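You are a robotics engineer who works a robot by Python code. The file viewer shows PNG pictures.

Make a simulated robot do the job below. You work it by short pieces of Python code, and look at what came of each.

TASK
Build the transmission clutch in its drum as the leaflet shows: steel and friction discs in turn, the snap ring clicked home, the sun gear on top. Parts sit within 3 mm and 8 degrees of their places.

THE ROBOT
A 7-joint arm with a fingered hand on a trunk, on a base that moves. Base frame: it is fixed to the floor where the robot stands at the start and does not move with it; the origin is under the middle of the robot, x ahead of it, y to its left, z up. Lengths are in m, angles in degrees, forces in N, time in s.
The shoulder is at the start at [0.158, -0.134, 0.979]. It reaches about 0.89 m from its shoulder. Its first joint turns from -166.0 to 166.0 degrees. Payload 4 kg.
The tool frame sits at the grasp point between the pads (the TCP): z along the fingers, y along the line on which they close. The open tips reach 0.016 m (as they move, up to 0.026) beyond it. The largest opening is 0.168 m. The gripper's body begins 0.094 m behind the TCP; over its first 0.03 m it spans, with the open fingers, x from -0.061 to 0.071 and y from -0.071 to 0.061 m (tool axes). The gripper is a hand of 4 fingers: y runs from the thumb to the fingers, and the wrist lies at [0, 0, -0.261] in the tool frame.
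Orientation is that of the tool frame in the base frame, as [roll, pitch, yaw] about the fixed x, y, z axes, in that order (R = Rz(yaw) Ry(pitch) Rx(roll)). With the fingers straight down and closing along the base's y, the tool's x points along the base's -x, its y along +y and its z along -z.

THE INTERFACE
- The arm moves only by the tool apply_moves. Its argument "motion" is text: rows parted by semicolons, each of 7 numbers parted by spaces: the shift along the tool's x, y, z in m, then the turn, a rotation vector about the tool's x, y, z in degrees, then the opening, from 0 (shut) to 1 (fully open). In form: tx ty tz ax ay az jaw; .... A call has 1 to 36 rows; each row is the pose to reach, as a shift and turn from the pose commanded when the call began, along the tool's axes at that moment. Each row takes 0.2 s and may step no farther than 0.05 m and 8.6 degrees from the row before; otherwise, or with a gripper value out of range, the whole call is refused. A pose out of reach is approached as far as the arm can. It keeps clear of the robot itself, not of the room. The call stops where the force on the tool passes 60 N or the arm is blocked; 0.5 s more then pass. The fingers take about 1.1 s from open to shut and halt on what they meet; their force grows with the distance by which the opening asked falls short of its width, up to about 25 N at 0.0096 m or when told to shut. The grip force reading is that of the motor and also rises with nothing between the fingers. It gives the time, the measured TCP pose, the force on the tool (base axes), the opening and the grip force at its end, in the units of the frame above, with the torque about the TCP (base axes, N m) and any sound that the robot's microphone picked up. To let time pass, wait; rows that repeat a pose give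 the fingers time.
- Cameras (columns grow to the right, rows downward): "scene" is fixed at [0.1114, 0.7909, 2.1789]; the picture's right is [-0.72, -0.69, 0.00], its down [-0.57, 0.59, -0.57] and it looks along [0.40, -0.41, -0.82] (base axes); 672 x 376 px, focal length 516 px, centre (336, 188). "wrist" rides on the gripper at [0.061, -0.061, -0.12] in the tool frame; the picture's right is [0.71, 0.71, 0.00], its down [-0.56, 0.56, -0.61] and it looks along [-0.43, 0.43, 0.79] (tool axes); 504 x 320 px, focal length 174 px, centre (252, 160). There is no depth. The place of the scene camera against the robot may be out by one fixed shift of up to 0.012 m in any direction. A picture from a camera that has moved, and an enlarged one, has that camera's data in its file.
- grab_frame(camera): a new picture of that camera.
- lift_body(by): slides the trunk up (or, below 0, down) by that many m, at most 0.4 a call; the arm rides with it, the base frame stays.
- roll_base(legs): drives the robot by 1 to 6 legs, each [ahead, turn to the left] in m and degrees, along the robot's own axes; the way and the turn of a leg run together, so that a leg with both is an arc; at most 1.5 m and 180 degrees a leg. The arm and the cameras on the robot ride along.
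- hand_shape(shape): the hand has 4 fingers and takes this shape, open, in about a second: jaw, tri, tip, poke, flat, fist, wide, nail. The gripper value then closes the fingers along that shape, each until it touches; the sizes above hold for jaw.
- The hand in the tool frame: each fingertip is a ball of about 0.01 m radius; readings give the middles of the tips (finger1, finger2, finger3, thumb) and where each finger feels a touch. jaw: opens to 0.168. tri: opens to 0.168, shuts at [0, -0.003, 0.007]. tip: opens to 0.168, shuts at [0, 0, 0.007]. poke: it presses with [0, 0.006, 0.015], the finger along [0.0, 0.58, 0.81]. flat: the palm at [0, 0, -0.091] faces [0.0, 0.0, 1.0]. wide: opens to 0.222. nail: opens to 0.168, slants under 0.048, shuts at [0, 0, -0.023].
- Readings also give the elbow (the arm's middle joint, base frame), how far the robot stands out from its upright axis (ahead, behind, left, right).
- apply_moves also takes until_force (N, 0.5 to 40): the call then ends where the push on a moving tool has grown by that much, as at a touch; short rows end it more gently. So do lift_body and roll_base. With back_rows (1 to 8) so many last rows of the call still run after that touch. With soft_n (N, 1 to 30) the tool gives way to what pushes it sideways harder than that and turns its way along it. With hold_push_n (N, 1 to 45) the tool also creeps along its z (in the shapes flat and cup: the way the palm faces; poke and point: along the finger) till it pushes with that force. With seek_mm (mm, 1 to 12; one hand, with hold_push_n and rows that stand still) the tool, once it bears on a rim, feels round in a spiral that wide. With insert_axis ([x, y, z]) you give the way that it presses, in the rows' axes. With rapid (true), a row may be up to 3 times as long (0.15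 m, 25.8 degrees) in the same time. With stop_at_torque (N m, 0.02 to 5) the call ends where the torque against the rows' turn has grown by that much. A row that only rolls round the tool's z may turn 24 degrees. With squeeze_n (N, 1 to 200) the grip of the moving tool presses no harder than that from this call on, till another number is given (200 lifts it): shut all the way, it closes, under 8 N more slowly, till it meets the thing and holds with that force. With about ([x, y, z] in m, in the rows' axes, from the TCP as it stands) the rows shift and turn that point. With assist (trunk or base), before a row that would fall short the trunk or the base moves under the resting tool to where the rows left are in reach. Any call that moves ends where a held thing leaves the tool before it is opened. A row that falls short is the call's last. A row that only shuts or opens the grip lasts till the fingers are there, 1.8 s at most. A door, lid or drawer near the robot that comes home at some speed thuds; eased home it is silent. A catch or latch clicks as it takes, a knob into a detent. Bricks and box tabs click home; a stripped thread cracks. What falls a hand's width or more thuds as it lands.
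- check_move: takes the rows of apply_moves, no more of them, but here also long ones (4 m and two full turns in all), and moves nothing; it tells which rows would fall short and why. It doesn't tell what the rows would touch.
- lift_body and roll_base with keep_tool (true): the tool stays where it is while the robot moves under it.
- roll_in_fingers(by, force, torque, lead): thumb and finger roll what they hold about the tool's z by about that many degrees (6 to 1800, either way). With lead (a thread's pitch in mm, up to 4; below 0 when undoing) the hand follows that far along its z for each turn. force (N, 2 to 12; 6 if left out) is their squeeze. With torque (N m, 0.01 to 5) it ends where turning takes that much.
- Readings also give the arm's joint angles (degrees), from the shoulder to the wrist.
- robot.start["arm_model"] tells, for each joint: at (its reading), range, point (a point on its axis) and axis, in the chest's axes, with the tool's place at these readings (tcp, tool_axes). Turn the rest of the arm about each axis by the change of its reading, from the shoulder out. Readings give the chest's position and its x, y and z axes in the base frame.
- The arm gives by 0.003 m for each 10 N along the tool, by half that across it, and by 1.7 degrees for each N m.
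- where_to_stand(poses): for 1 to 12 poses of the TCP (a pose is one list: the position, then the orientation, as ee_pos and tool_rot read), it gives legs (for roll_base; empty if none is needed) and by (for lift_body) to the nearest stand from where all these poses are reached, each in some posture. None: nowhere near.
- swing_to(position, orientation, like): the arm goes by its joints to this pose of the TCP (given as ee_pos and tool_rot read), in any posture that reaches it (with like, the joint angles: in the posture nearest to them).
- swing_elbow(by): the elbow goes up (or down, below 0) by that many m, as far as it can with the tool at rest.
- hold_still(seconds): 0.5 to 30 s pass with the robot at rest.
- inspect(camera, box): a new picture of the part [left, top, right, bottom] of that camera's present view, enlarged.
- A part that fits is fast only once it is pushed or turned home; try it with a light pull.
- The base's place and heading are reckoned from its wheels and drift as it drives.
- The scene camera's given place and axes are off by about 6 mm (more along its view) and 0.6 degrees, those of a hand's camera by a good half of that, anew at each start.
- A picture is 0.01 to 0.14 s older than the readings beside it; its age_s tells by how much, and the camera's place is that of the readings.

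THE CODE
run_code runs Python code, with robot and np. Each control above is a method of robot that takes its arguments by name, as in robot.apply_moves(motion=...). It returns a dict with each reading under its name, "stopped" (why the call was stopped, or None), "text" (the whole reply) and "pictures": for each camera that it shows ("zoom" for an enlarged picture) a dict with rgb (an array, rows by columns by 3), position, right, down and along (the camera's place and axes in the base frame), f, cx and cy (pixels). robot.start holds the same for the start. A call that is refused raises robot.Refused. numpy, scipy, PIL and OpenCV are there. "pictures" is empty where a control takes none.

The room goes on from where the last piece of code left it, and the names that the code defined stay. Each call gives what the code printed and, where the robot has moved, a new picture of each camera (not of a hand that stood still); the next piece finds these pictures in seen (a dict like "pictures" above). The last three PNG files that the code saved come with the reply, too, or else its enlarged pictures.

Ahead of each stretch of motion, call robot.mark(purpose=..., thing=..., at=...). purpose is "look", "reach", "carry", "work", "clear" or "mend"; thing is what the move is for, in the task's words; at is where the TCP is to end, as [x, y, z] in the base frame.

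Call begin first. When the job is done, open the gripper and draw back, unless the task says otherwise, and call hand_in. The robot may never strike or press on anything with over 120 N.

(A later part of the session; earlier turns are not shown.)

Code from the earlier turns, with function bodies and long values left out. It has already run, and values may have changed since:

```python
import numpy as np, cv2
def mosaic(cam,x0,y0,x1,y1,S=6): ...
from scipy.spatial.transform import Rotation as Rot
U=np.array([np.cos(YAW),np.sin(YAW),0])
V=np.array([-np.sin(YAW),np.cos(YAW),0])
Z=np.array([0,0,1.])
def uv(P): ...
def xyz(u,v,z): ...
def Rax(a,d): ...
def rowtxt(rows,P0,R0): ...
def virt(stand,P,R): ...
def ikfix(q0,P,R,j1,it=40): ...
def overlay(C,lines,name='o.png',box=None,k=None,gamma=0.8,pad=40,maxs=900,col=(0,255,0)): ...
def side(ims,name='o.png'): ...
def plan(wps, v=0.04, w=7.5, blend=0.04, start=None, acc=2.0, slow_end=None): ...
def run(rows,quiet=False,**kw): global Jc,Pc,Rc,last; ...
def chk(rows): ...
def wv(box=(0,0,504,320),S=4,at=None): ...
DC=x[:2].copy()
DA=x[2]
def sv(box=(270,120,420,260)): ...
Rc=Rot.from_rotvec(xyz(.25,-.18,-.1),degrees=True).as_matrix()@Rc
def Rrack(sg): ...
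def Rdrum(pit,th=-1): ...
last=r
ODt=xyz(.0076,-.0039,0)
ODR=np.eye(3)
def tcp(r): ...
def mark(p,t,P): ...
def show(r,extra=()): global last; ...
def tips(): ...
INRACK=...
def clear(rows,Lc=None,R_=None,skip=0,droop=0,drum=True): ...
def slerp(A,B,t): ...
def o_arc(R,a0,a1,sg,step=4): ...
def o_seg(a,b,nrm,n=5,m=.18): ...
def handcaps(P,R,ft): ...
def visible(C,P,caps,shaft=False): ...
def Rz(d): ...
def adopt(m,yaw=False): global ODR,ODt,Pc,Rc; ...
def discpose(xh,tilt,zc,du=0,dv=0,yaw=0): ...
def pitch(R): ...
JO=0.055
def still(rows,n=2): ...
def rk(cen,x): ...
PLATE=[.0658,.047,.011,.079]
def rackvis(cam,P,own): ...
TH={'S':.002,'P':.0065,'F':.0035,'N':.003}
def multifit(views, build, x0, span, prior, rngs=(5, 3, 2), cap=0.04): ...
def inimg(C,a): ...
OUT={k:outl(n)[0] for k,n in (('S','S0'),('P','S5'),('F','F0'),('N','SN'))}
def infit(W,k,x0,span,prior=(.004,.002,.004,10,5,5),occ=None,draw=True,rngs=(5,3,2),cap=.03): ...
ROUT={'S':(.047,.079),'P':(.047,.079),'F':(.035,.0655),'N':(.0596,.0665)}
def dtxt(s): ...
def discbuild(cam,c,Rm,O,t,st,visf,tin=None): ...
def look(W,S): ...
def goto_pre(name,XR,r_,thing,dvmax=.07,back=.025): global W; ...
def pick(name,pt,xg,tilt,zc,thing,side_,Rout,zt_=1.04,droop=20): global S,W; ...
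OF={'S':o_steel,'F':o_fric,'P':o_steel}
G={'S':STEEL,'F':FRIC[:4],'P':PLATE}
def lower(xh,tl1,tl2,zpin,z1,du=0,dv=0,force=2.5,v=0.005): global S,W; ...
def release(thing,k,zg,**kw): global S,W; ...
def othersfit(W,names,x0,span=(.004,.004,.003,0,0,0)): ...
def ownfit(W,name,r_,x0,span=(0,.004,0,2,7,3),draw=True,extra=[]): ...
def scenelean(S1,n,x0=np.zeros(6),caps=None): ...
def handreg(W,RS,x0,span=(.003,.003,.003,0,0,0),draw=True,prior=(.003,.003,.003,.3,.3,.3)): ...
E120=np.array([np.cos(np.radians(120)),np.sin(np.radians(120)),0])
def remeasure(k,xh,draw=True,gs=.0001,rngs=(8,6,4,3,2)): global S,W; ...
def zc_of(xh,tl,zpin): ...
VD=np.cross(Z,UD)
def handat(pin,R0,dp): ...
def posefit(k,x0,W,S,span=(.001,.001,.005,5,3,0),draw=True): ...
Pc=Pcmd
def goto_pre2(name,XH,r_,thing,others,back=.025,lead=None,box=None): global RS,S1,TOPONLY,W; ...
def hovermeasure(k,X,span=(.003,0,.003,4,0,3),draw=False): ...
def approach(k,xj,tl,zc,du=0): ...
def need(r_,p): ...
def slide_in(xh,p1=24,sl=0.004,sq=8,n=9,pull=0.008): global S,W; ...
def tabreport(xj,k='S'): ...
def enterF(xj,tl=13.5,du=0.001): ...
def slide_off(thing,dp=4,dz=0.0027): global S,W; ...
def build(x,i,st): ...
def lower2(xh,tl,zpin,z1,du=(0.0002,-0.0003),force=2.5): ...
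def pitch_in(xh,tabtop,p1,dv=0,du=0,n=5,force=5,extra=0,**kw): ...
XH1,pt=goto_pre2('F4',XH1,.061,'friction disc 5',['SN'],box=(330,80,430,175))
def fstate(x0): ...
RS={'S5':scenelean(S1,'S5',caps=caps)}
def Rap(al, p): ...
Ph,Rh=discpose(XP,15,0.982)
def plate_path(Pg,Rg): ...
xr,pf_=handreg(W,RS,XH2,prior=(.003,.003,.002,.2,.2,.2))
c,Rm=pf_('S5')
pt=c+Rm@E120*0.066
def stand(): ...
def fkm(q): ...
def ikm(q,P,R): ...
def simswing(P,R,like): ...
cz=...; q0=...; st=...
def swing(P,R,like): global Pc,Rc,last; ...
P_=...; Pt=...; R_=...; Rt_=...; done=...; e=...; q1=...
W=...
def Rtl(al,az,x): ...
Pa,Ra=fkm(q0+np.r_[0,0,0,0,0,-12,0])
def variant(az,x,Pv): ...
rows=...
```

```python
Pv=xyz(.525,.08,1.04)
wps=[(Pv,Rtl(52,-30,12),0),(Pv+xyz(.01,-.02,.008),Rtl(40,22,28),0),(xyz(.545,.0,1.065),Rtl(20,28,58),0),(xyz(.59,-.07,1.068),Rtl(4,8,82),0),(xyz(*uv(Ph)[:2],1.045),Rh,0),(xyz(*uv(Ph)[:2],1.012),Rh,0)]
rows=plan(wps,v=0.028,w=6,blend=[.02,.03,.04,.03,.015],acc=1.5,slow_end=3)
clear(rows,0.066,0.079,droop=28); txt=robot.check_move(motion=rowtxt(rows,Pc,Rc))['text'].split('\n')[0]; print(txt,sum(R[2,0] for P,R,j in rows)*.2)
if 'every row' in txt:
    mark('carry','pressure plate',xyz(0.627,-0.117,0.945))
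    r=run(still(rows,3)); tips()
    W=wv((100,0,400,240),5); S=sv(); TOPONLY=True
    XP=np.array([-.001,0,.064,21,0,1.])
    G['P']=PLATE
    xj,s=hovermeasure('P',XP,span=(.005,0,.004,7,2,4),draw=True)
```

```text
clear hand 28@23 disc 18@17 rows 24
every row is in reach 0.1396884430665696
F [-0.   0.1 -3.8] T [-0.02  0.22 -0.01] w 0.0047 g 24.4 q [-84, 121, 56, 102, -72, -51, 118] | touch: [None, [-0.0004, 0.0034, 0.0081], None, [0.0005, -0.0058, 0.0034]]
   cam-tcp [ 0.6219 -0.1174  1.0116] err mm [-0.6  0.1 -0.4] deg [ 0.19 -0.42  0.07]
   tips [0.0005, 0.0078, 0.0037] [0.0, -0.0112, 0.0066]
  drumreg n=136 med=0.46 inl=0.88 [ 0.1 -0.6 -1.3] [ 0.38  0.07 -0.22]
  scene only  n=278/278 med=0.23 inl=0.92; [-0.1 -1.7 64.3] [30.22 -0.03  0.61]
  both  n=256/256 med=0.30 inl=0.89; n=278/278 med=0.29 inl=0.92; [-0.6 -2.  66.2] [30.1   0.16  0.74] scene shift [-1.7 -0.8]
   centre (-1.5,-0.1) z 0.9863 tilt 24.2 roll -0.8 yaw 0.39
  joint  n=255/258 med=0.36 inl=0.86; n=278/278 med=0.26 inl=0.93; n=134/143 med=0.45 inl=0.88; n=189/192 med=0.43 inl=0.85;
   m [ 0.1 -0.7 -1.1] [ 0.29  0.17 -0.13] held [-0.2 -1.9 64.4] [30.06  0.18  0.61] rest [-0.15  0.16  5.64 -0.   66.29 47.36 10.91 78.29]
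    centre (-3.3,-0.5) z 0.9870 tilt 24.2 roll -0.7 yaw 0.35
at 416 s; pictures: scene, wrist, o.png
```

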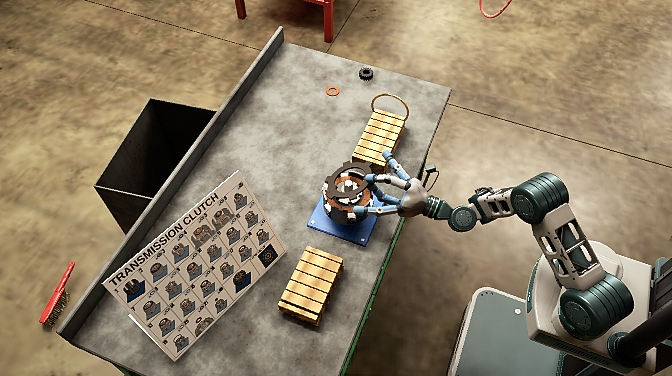

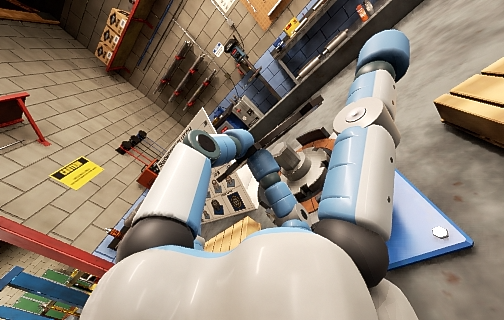

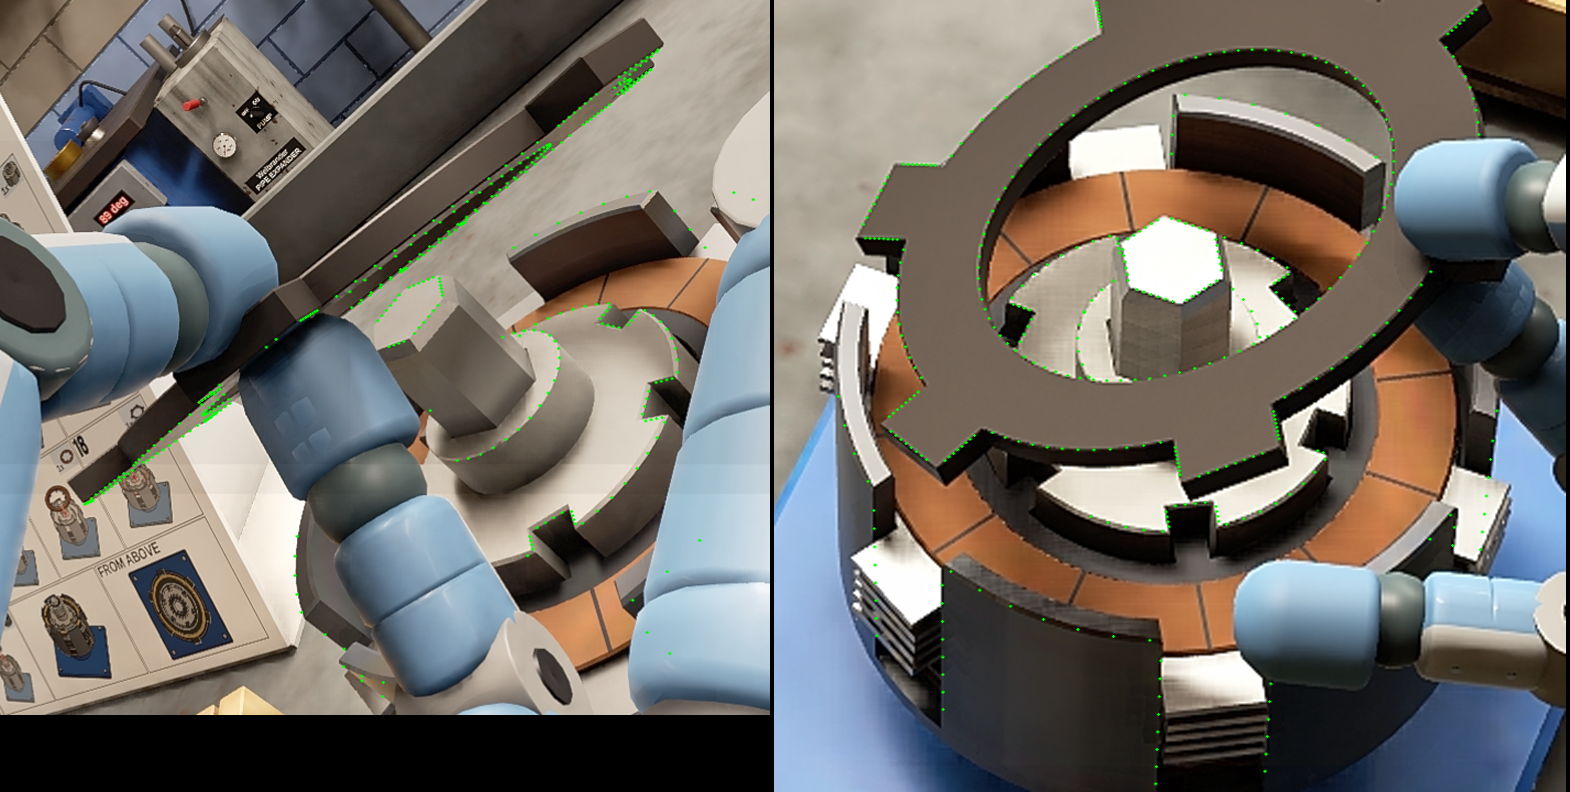

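```python
def duP(th):
    t=np.radians(th); a=1-np.cos(t); b=np.sin(t)
    return ((43.5*a-2.8*b)+(27*a+2.8*b))/2000
print([round(duP(t)*1000,2) for t in (24,20,15,10,8)])
adopt(xj[:6]); xh=xj[6:12].copy()
P1,R1=discpose(xh,23,0.968,duP(23)); print(uv(P1),pitch(R1))
rows=plan([(P1,R1,0)],v=0.008,w=2,acc=1,slow_end=1); chk(rows)
r=run(still(rows,2))
xj,s=remeasure('P',xh,rngs=(12,8,6,4,3,2)); tabreport(xj)
```

```text
[np.float64(3.05), np.float64(2.13), np.float64(1.2), np.float64(0.54), np.float64(0.34)]
[ 0.6281 -0.117   0.9904] -7.061104430899668
check: every row is in reach
F [-0.2  0.2 -3.8] T [-0.    0.24 -0.01] w 0.0047 g 25.0 q [-85, 120, 62, 97, -74, -53, 115] | touch: [None, [-0.0009, 0.0021, 0.0077], None, [-0.0004, -0.006, 0.0047]]
   cam-tcp [ 0.6275 -0.1174  0.9888] err mm [-0.6 -0.5 -1.6] deg [-0.11 -0.33 -0.04]
  joint  n=238/240 med=0.35 inl=0.83; n=278/278 med=0.20 inl=0.92; n=120/136 med=0.38 inl=0.76; n=172/173 med=0.44 inl=0.85;
   m [-1.1 -0.2 -0. ] [ 0.01 -0.02 -0.39] held [-0.5 -1.8 64.9] [30.13  0.17  0.89] rest [-0.19  0.15  5.64 -0.   66.27 47.37 10.95 78.29]
    centre (2.2,-0.3) z 0.9677 tilt 23.0 roll -0.1 yaw -0.12
   tab 0 side offset 0.3 mm z 0.9953
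   tab 60 side offset 4.3 mm z 0.9814
   tab 120 side offset -0.9 mm z 0.9538
   tab 180 side offset -0.4 mm z 0.9401
   tab 240 side offset 0.3 mm z 0.9540
   tab 300 side offset -4.3 mm z 0.9816
at 417 s; pictures: scene, wrist, o.png
```

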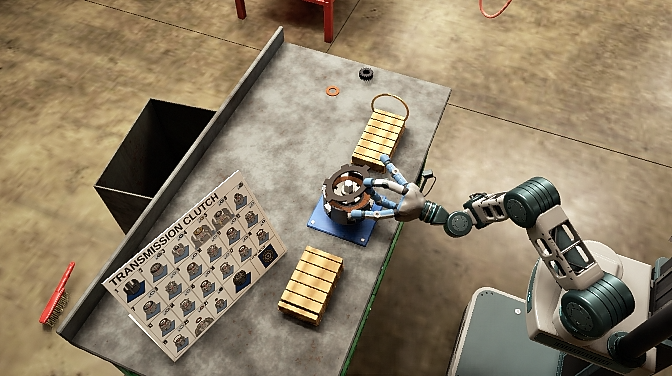

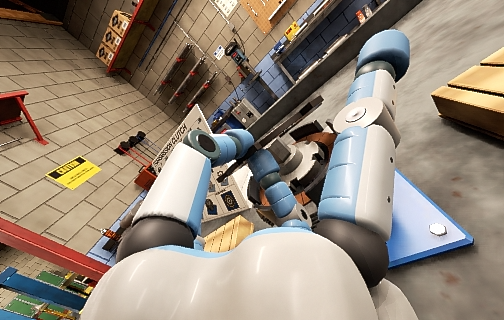

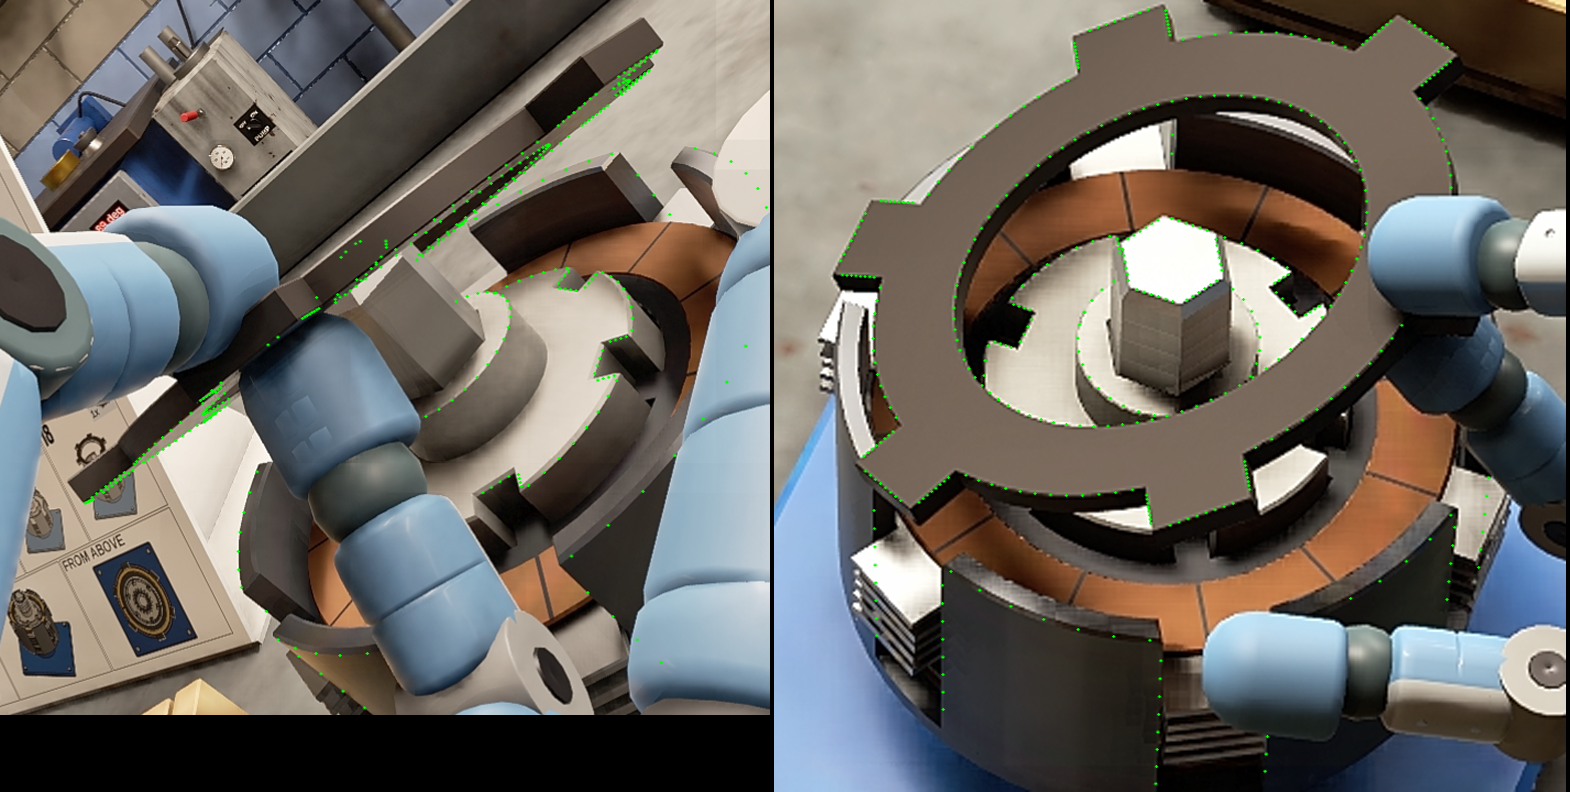

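```python
adopt(xj[:6]); xh=xj[6:12].copy(); XP0=xh.copy()
def zcP(th): t=np.radians(th); return .0028*np.cos(t)+max(.9136+.0783*np.sin(t),.9162+.065*np.sin(t))
def xrel(base,d):
    x=base.copy(); f=lambda d,a,b:np.interp(d,[-30,0,8,30],a)
    x[1]+=np.interp(d,[-30,0,8,30],[.003,.0014,.0008,-.0018])-np.interp(base[3],[-30,0,8,30],[.003,.0014,.0008,-.0018])
    x[2]+=np.interp(d,[-30,0,8,30],[.0655,.0658,.0658,.0648])-np.interp(base[3],[-30,0,8,30],[.0655,.0658,.0658,.0648]); x[3]=d; return x
def platepose(base,th,p,zc=None,du=None): return discpose(xrel(base,th-p),th,zcP(th) if zc is None else zc,duP(th) if du is None else du)
wps=[(*platepose(xh,23,-7.1,0.966),0),(*platepose(xh,23,-7.1),0)]+[(*platepose(xh,th,p),0) for th,p in ((20,-5),(17.5,-2.5),(15,0))]
for w_ in wps: print(uv(w_[0]),round(pitch(w_[1]),1))
rows=plan(wps,v=0.005,w=2,blend=0.001,acc=1,slow_end=1); chk(rows)
r=run(still(rows,1),until_force=6)
xj,s=remeasure('P',xrel(xh,15),rngs=(14,10,6,4,3,2)); tabreport(xj)
```

```text
[ 0.6276 -0.117   0.9887] -7.1
[ 0.6276 -0.117   0.9694] -7.1
[ 0.6253 -0.117   0.9634] -5.0
[ 0.6236 -0.1169  0.9585] -2.5
[ 0.6221 -0.1169  0.9535] -0.0
check: every row is in reach
F [-1.3 -0.1 -2.9] T [0.01 0.13 0.  ] w 0.0038 g 25.0 q [-81, 118, 60, 102, -69, -50, 116] | touch: [None, [-0.0004, 0.0049, 0.0061], None, [0.0006, -0.0024, 0.0042]]
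   cam-tcp [ 0.6223 -0.1186  0.9541] err mm [ 0.2 -1.7  0.7] deg [-0.39 -0.58  0.57]
  joint  n=165/166 med=0.60 inl=0.91; n=273/275 med=0.22 inl=0.94; n=135/149 med=0.41 inl=0.86; n=236/238 med=0.57 inl=0.85;
   m [ 1.2 -0.4  0.7] [-0.36 -0.11 -0.21] held [-0.9  0.1 64.7] [15.18  0.44  1.45] rest [-0.06  0.2   5.64 -0.   66.2  47.39 10.9  78.3 ]
    centre (1.6,-0.3) z 0.9372 tilt 15.1 roll -0.0 yaw 0.26
   tab 0 side offset 0.7 mm z 0.9555
   tab 60 side offset 2.9 mm z 0.9463
   tab 120 side offset 0.5 mm z 0.9280
   tab 180 side offset -0.0 mm z 0.9189
   tab 240 side offset -0.2 mm z 0.9281
   tab 300 side offset -1.9 mm z 0.9464
at 420 s; pictures: scene, wrist, o.png
```

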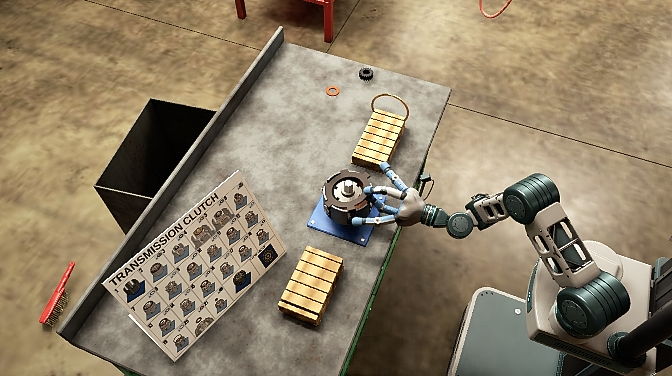

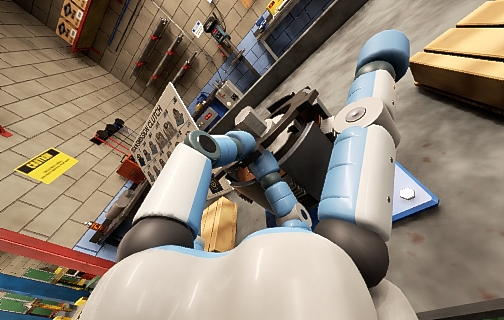

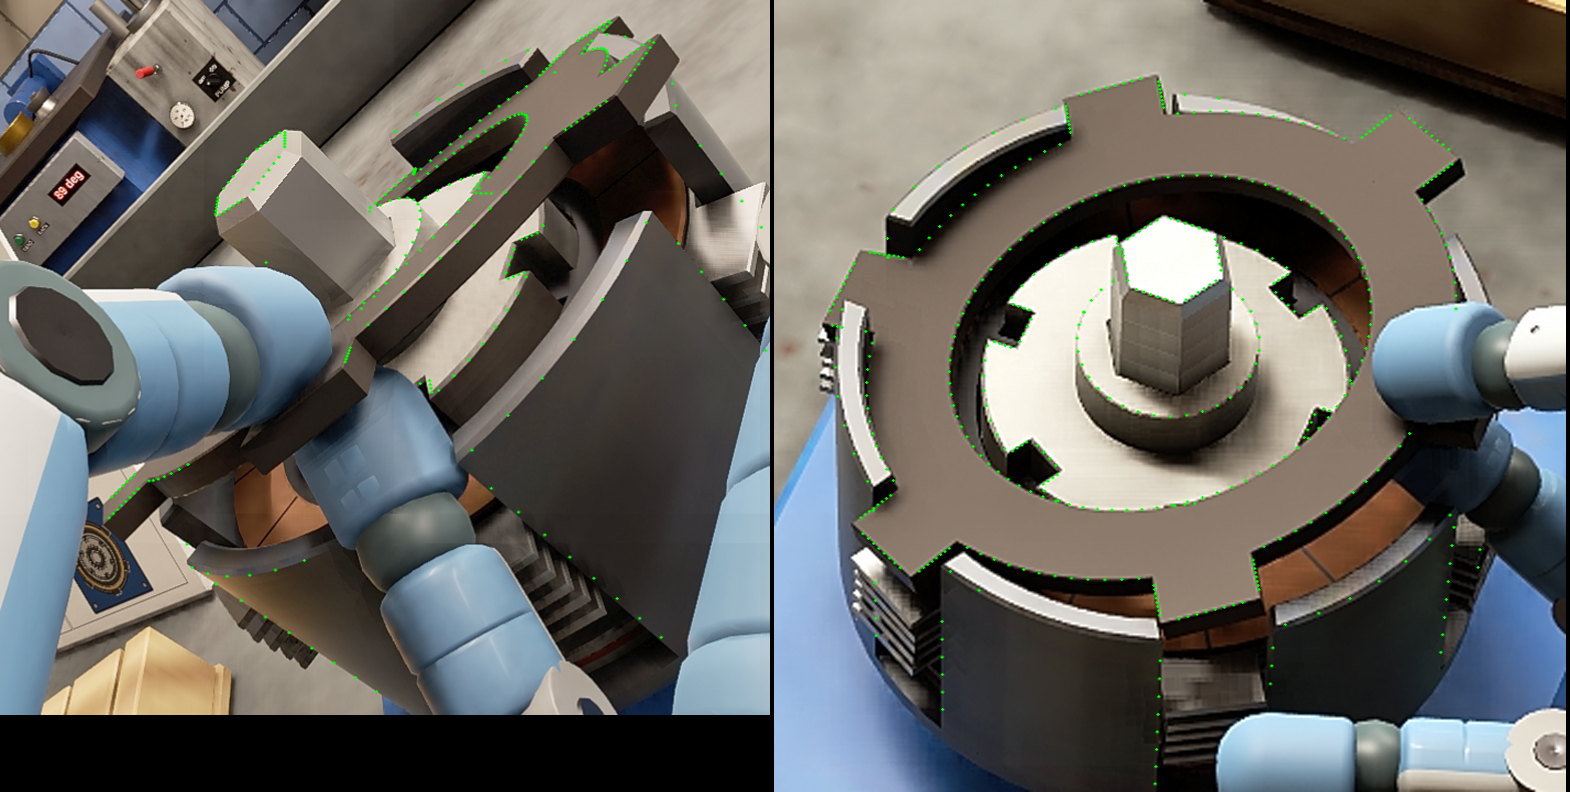

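```python
adopt(xj[:6]); xh=xj[6:12].copy()
wps=[(*platepose(xh,th,p,du=du_),0) for th,p,du_ in ((12.5,5,.0004),(10.5,14,-.0001),(9,23,-.0002),(8,30,-.0002))]
for w_ in wps: print(uv(w_[0]),round(pitch(w_[1]),1))
rows=plan(wps,v=0.003,w=3,blend=0.001,acc=1,slow_end=1); chk(rows)
r=run(still(rows,1),until_force=8)
W=wv((100,0,400,240),5); S=sv()
xs,m,(cw,Rw)=posefit('P',[0,0,.928,8,0,0],W,S,span=(.001,.001,.004,4,3,0))
for a in range(0,360,60):
    e=np.array([np.cos(np.radians(a)),np.sin(np.radians(a)),0]);q=cw+Rw@e*.0705-xyz(*DC,0);print('   tab',a,'side %.1f underside z %.4f'%(q@(Rz(DA+a)@(-V))*1000,q[2]-.0028))
```

```text
[ 0.6212 -0.1167  0.949 ] 5.0
[ 0.6208 -0.1166  0.9461] 14.0
[ 0.6214 -0.1166  0.9442] 23.0
[ 0.6222 -0.1167  0.9429] 30.0
check: every row is in reach
F [ 0.6  0.6 -1.6] T [ 0.01 -0.07  0.01] w 0.0036 g 24.9 q [-62, 91, 26, 121, -27, -22, 153] | touch: [None, [-0.0001, 0.007, 0.005], None, [0.0003, -0.0006, 0.0063]]
   cam-tcp [ 0.6225 -0.1176  0.9442] err mm [ 0.3 -0.9  1.2] deg [ 0.16 -0.29  0.87]
  drumreg n=165 med=0.52 inl=0.84 [1.2 0.4 1.8] [0.09 0.09 0.14]
  pose  n=277/278 med=0.41 inl=0.88; n=185/193 med=0.45 inl=0.83; centre (0.3,0.4) z 0.9283 tilt 8.1 roll 0.2 yaw -0.26
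   tab 0 side -0.7 underside z 0.9353
   tab 60 side 0.0 underside z 0.9306
   tab 120 side -0.2 underside z 0.9207
   tab 180 side 0.0 underside z 0.9156
   tab 240 side -0.1 underside z 0.9203
   tab 300 side -1.0 underside z 0.9302
at 423 s; pictures: scene, wrist, o.png
```

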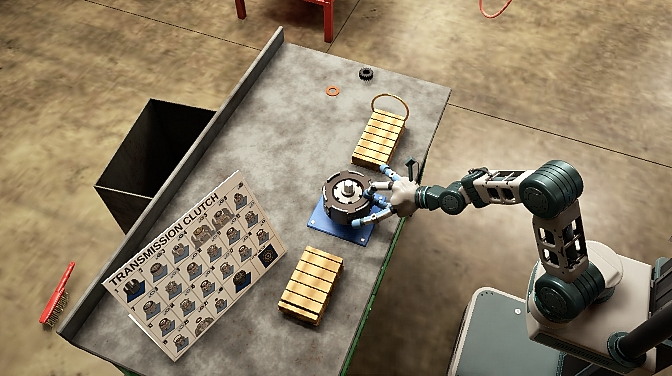

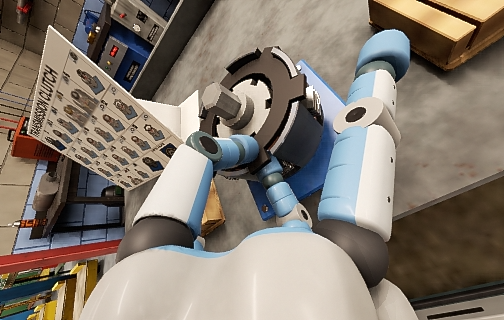

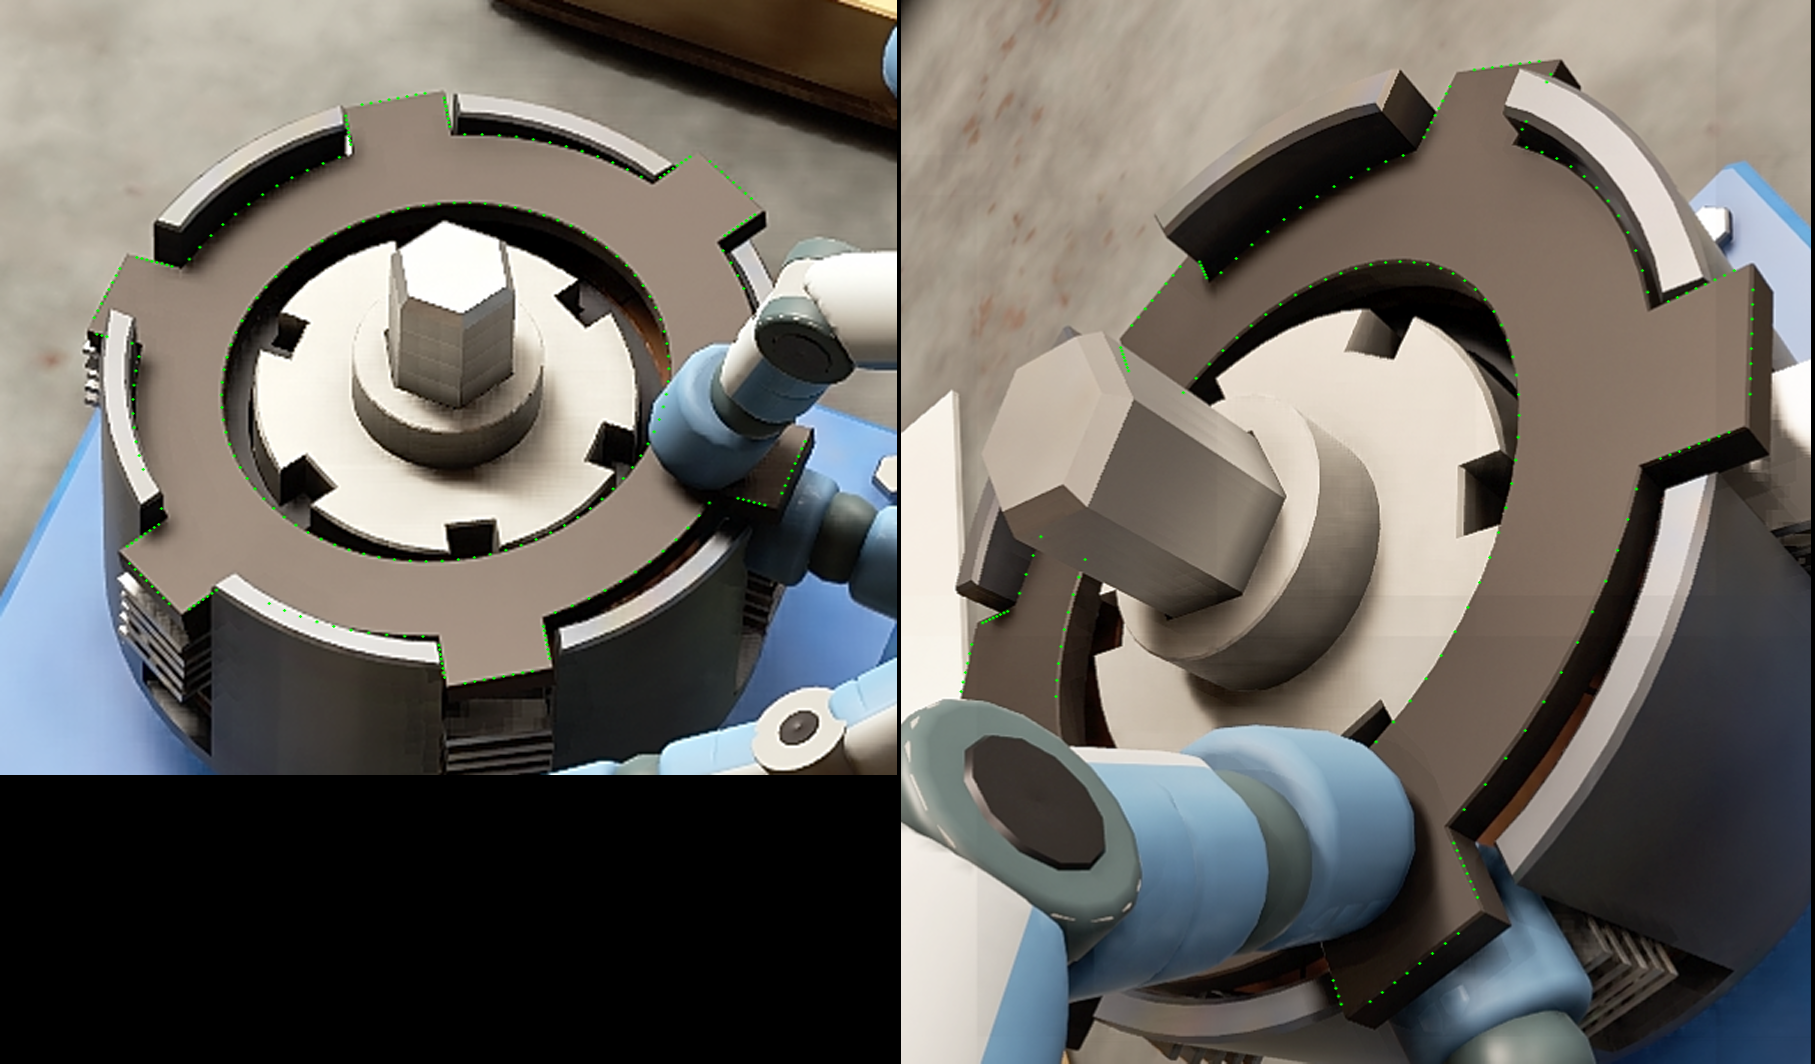

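```python
adopt(m)
P1=Pc-VD*0.0006; P2=P1-Z*0.0028
r=run([(P1-Z*.0005,Rc,0),(P1-Z*.0017,Rc,0),(P2,Rc,0),(P2,Rc,0)],until_force=6)
xs=release('pressure plate','P',0.919,dz=0.0025,down=0.002,back=0.04,v=0.01)
```

```text
F [-1.  -0.6  0.6] T [-0.03 -0.1   0.  ] w 0.0036 g 24.9 q [-62, 91, 27, 121, -27, -22, 153] | touch: [None, [0.0, 0.0074, 0.0057], None, [-0.0003, 0.0002, 0.0066]]
   cam-tcp [ 0.6244 -0.1163  0.9417] err mm [ 1.   0.6 -0.3] deg [ 0.11 -0.5   0.7 ]
check: every row is in reach
F [ 0.3 -0.3 -0.4] T [-0.03  0.   -0.02] w 0.0092 g 0.0 q [-63, 98, 22, 129, -32, -23, 147]
   cam-tcp [ 0.5832 -0.1156  0.9416] err mm [-0.2  1.6 -0.9] deg [ 0.15 -0.22  0.75]
  drumreg n=251 med=0.69 inl=0.75 [-0.6  0.8 -0.4] [0.08 0.32 0.15]
  seat  n=258/258 med=0.42 inl=0.90; n=176/191 med=0.52 inl=0.81; centre (1.2,0.1) z 0.9194 tilt 0.4 roll 0.3 yaw -0.07
at 426 s; pictures: scene, wrist, seat.png
```

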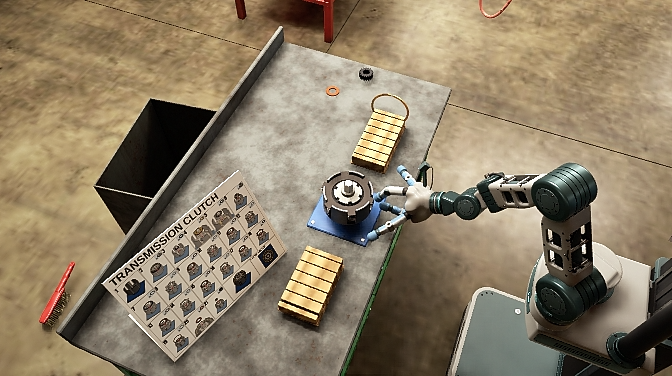

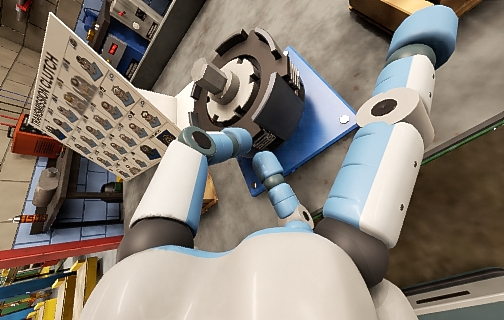

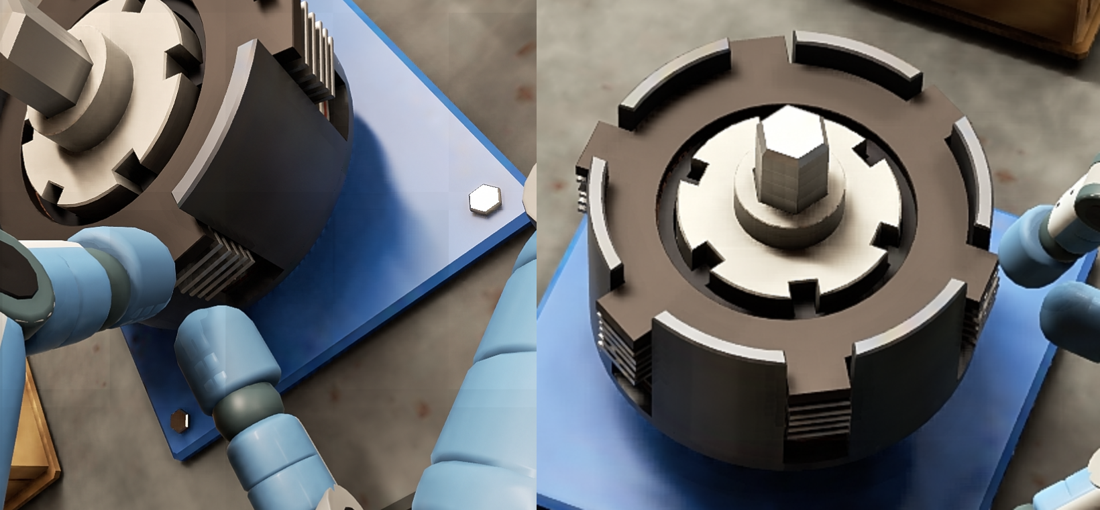

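```python
STACK=0.9222
L1=mosaic('scene',190,215,290,310,S=6); L2=mosaic('wrist',70,80,190,190,S=6)
side([cv2.resize(L1['rgb'],None,fx=1.5,fy=1.5,interpolation=cv2.INTER_CUBIC),cv2.resize(L2['rgb'],None,fx=1.3,fy=1.3,interpolation=cv2.INTER_CUBIC)])
```

```text
at 426 s; pictures: o.png
```

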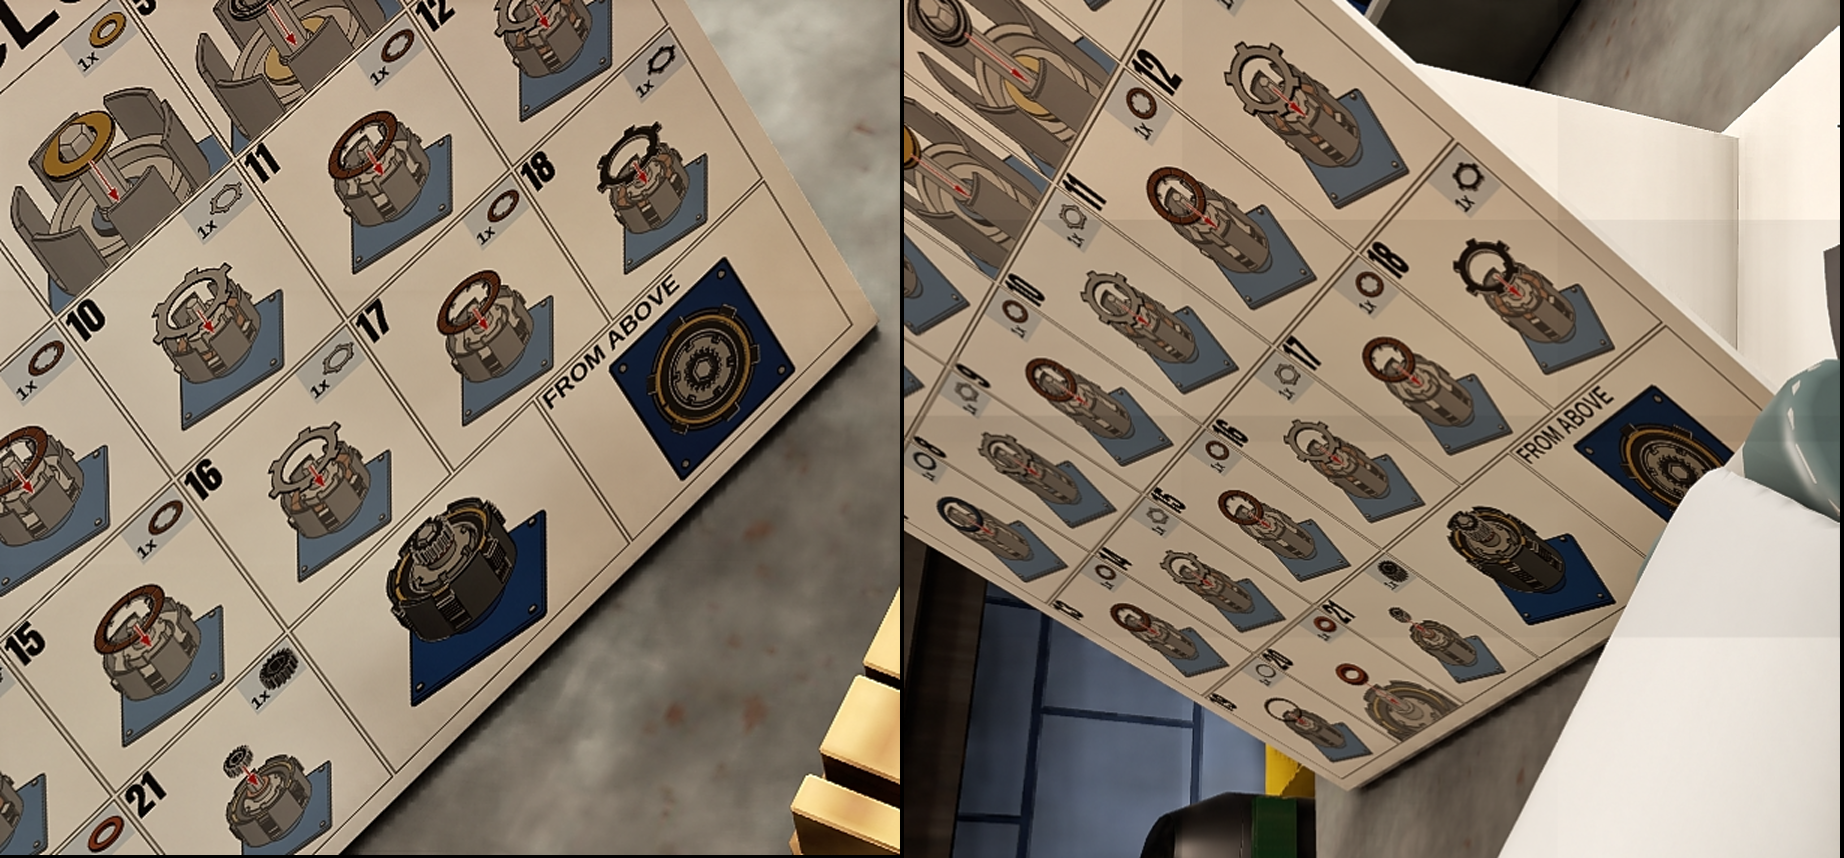

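```python
im=L1['rgb']; src=np.float32([[610,367],[726,257],[796,372],[686,481]])/1.5
H_=cv2.getPerspectiveTransform(src,np.float32([[40,40],[760,40],[760,760],[40,760]]))
a=cv2.warpPerspective(im,H_,(800,800),flags=cv2.INTER_CUBIC); a=(255*(a/255.)**.6).astype(np.uint8)
L3=mosaic('scene',160,305,215,360,S=6)
side([a,cv2.resize(L3['rgb'],None,fx=2.4,fy=2.4,interpolation=cv2.INTER_CUBIC)])
```

```text
at 426 s; pictures: o.png
```

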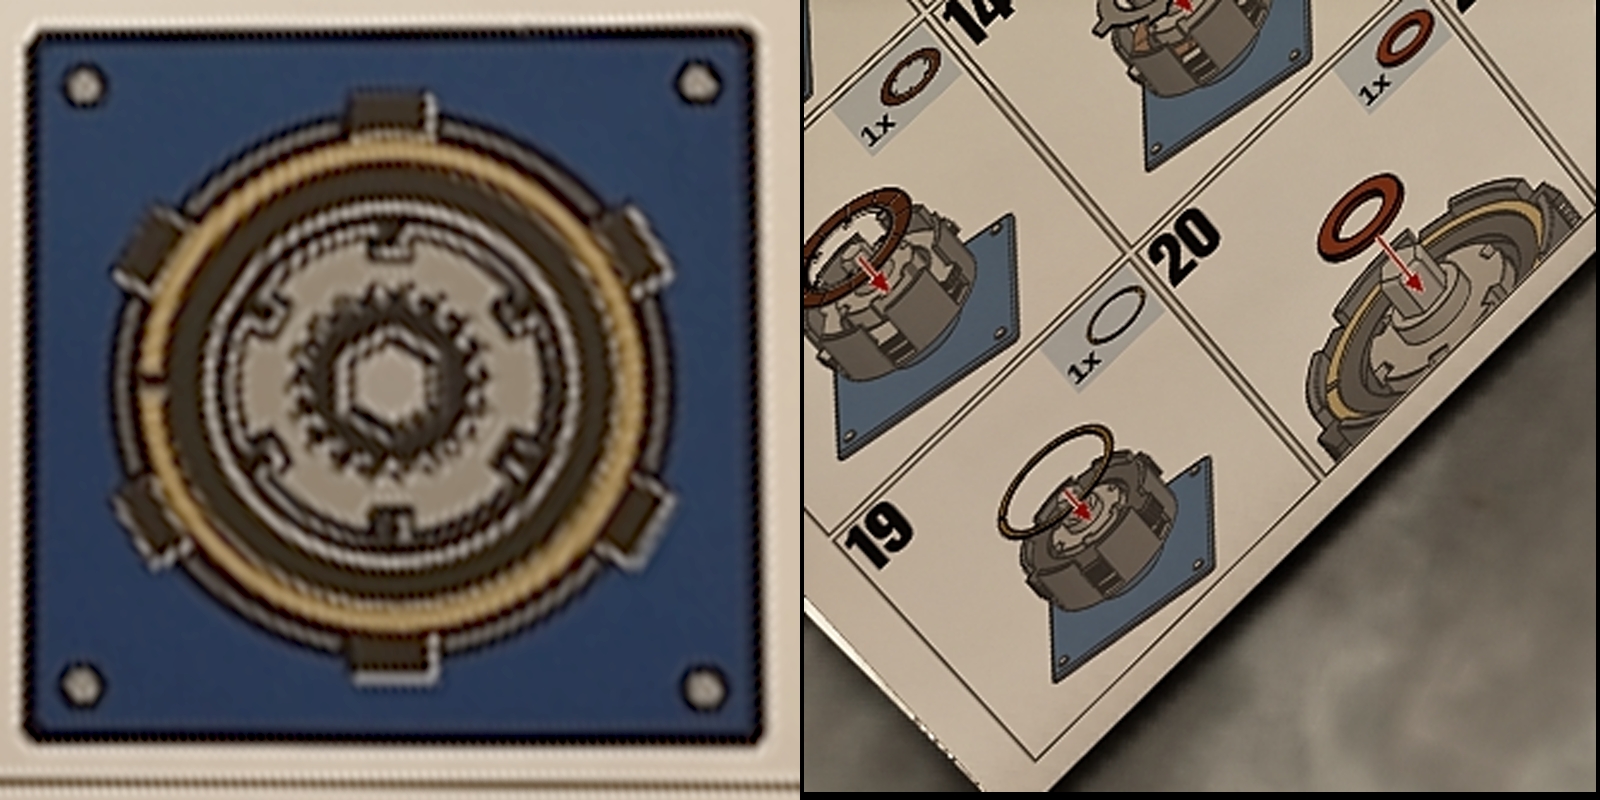

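```python
def o_snap(g,ga=-30):
    Ro,Ri,w=g[:3]; L=[o_arc(Ro,ga+3,ga+357,1,3),o_arc(Ri,ga+3,ga+357,-1,3)]
    a=np.radians(ga);e=np.array([np.cos(a),np.sin(a)]);t=np.array([-e[1],e[0]])
    return np.vstack(L+[o_seg(e*Ri+s*t*w,e*Ro+s*t*w,-s*t,8,.15) for s in (1,-1)])
TOPONLY=False
S1=sv((350,80,430,150)); caps=handcaps(Pc,Rc,last['fingertips'])
def build(x,i,st): return discbuild(S1['position'],*rk(INRACK['SN'][0],x),o_snap(x[7:10],90),x[6],st,lambda a:rackvis(S1['position'],a,'SN')&visible(S1,a,caps)&inimg(S1,a))
xn,txt,L=multifit([S1],build,np.r_[0,-.0014,0,0,2,0,.003,.0665,.0596,.002],np.r_[0,0,0,4,0,0,0,0,0,0],np.r_[.001,.003,1e-6,3,3,2,.001,.001,.001,.001],cap=.03)
print(txt,(xn[:3]*1000).round(1),xn[3:6].round(2),(xn[6:]*1000).round(2))
overlay(S1,L,'o.png',k=3,pad=30,gamma=.8)
st,cz=stand()
def RN(p): return Rz(-60)@Rdrum(p)
RR=Rrack(1); cN,RmN=rk(INRACK['SN'][0],xn); ptN=cN+RmN@E120*0.0625+xyz(*XH1[:3]); PgN=ptN-RR[:,2]*.007
XN=np.array([0,0,.0615,5,0,0.])
PhN,RhN=discpose(XN,11,0.96,yaw=-60); print(uv(PgN),uv(PhN),pitch(RhN))
q,e=ikm([0,50,55,45,-45,52,-105],PgN,RR); print(q.round(0),e)
for j1 in (-60,-80,-100):
    P_,R_=virt(st,PhN,RhN); q,e,_s=ikfix(np.array([j1,40,60,80,70,-45,-120.]),P_-[0,0,cz],R_,j1); print(q.round(0),round(e,4))
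```

```text
 n=240/240 med=0.33 inl=0.97; [ 0.3 -1.   0. ] [0.25 0.97 0.3 ] [ 0.02 66.77 59.48  1.99]
[ 0.6585 -0.5078  0.949 ] [ 0.6571 -0.059   0.9725] 6.000000000000001
[   3.   49.   55.   45.  -42.   53. -103.] 1.9670976221294186e-07
[ -60.   32.   71.   61.   85.    3. -138.] 0.0001
[ -80.   57.   87.   23.   81.    3. -160.] 0.0087
[-100.   79.   84.   28.   77.    2. -158.] 0.0496
at 426 s; pictures: o.png
```

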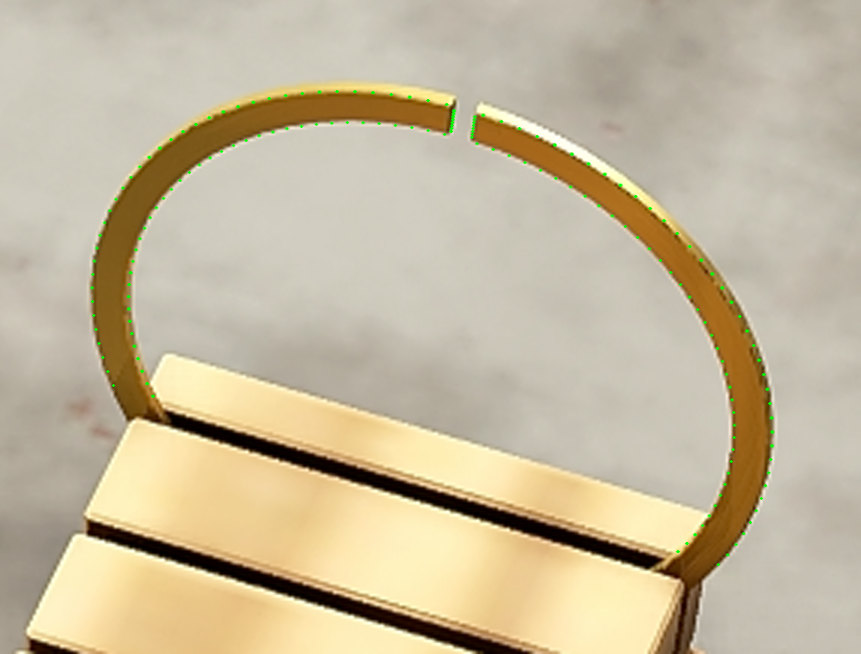

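```python
G['N']=[.0667,.0595,.002]; OF['N']=o_snap; TH['N']=.0025; ROUT['N']=(.0595,.0667)
RR=Rax(VD,-12)@Rrack(1); print(pitch(RR))
PgN=ptN-RR[:,2]*.007; JN=0.09
XN=np.array([.0615*np.sin(np.radians(14)),0,.0615*np.cos(np.radians(14)),5,0,-14.])
PhN,RhN=discpose(XN,11,0.96,yaw=-60); print(uv(PhN),pitch(RhN),np.degrees(np.arctan2(uv(RhN[:,2])[1],uv(RhN[:,2])[0])))
for j1 in (-40,-60,-80):
    P_,R_=virt(st,PhN,RhN); q,e,_s=ikfix(np.array([j1,40,60,80,70,-15,-130.]),P_-[0,0,cz],R_,j1); print(q.round(0),round(e,4))
# roll from thumb up through thumb left and thumb down to thumb right
def rolled(a): return RR@Rz(a)
for a in (90,-90,270,-270): print(a,np.degrees(Rot.from_matrix(rolled(a)@Rc.T).magnitude()).round(0))
print(uv(rolled(180)[:,1]),uv(rolled(90)[:,1]))
```

```text
48.00000000000001
[ 0.6558 -0.06    0.9724] 5.674805564254143 -45.56805791744094
[ -40.    5.   54.  102.   81.   -6. -112.] 0.0
[ -60.   33.   57.   93.   76.  -12. -120.] 0.0
[ -80.   59.   63.   76.   70.  -13. -132.] 0.0
90 180.0
-90 18.0
270 18.0
-270 180.0
[ 0.0073 -1.      0.    ] [0.7431 0.0054 0.6691]
at 426 s; pictures: none, as the robot has not moved
```

```python
PpN=PgN-RR[:,2]*.026; PqN=PgN-RR[:,2]*.055
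path=plan([(Pc+Z*.06-U*.015,RR,JO),(xyz(.575,-.25,1.035),RR,JN),(xyz(.60,-.46,1.02),RR,JN),(PqN,RR,JN),(PpN,RR,JN)],v=0.029,blend=[.03,.05,.03,.015],start=(Pc,RR,JO),acc=1.5,slow_end=2)
n=len(path); print(n)
rows=[]; R0=Rc.copy(); k0=3; k1=n-3
w_=np.minimum(1,np.minimum((np.arange(k1-k0)+1)/2.,(k1-k0-np.arange(k1-k0))/2.5)); ang=264-264*np.cumsum(w_)/w_.sum()
for i,(P,R,j) in enumerate(path):
    rows.append((P,slerp(R0,rolled(264),(i+1)/k0) if i<k0 else rolled(ang[i-k0]) if i<k1 else RR,j))
print(np.abs(np.diff(ang)).max()); clear(rows)
txt=robot.check_move(motion=rowtxt(rows,Pc,Rc))['text'].split('\n')[0]; print(txt)
```

```text
19
22.564102564102598
clear hand 29@18 rows 19
would fall short: row 12, 13, 14, 15, 16, 17, 18, 19 (row 12: joint 7 at its end (1 is at the shoulder); short by 0.011 m and 133.0 degrees; another posture of the arm reaches the last pose; with assist the robot looks for a place from which the rows are in reach)
at 426 s; pictures: scene, wrist
```

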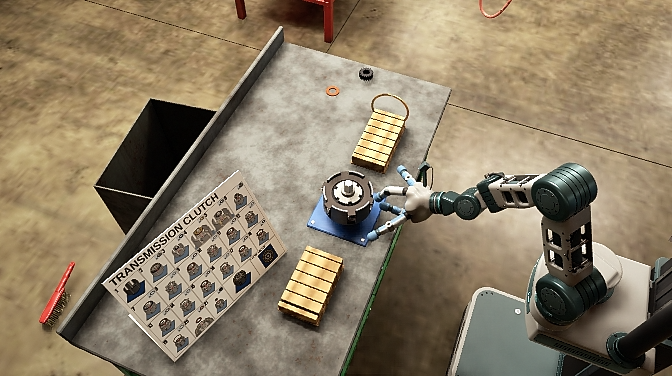

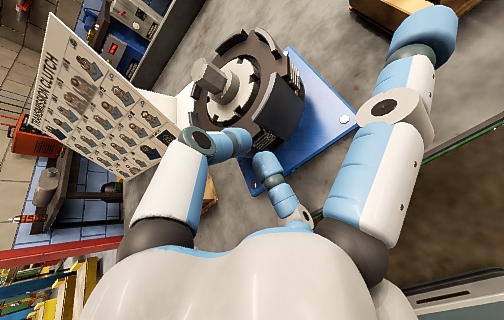

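```python
def rowtxt(rows,P0,R0):
    out=[];prev=np.zeros(3)
    for P,R,j in rows:
        rv=Rot.from_matrix(R0.T@R).as_rotvec(degrees=True);n_=np.linalg.norm(rv)
        if n_>1e-6:
            alt=rv-360*rv/n_
            if np.linalg.norm(alt-prev)<np.linalg.norm(rv-prev): rv=alt
        prev=rv;out.append(' '.join('%.5f'%x for x in list(R0.T@(P-P0))+list(rv)+[j]))
    return '; '.join(out)
txt=robot.check_move(motion=rowtxt(rows,Pc,Rc))['text'].split('\n')[0]; print(txt)
txt=robot.check_move(motion=rowtxt(rows[:10],Pc,Rc))['text'].split('\n')[0]; print(txt)
```

```text
every row is in reach
every row is in reach
at 426 s; pictures: scene, wrist
```

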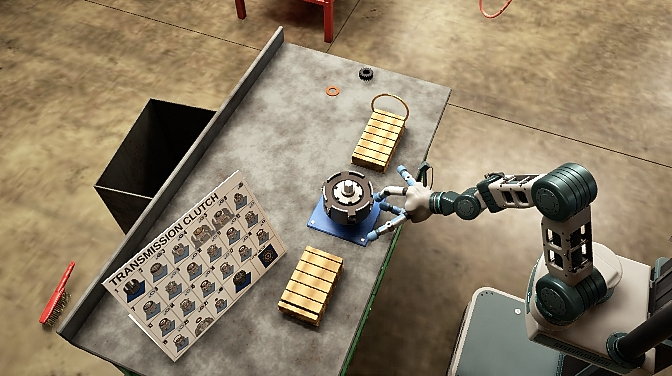

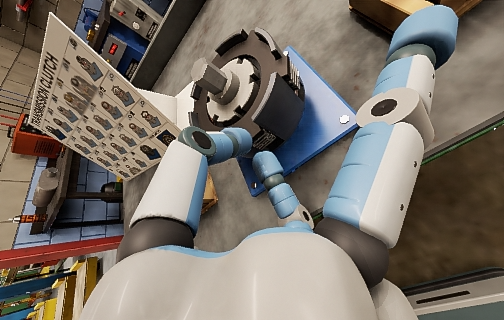

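```python
mark('reach','snap ring',PgN)
rows=still(rows,2)
try: r=run(rows,squeeze_n=200)
except robot.Refused as ex:
    print('refused',ex); r=run(rows[:3],quiet=True,squeeze_n=200); r=run(rows[3:])
W=wv((100,0,400,240),5); TOPONLY=False
OUT['N']=o_snap(G['N'],90); RS={'SN':(xn[:6],None)}
xr,pf_=handreg(W,RS,XH1*np.r_[1,1,1,0,0,0],span=(.007,.007,.005,0,0,0),prior=(.004,.004,.003,.3,.3,.3))
c,Rm=pf_('SN'); pt=c+Rm@E120*0.0625; print('  pinch in tool',((pt-Pc)@Rc*1000).round(1))
```

```text
refused row 4 steps farther than a row can; nothing moved
Traceback (most recent call last):
  File "code220", line 5, in <module>
    print('refused',ex); r=run(rows[:3],quiet=True,squeeze_n=200); r=run(rows[3:])
                                                                     ~~~^^^^^^^^^^
  File "code16", line 33, in run
    r=robot.apply_moves(motion=rowtxt(ch,Pc,Rc),**kw); last=r
Refused: row 1 steps farther than a row can; nothing moved
at 427 s; pictures: scene, wrist
```

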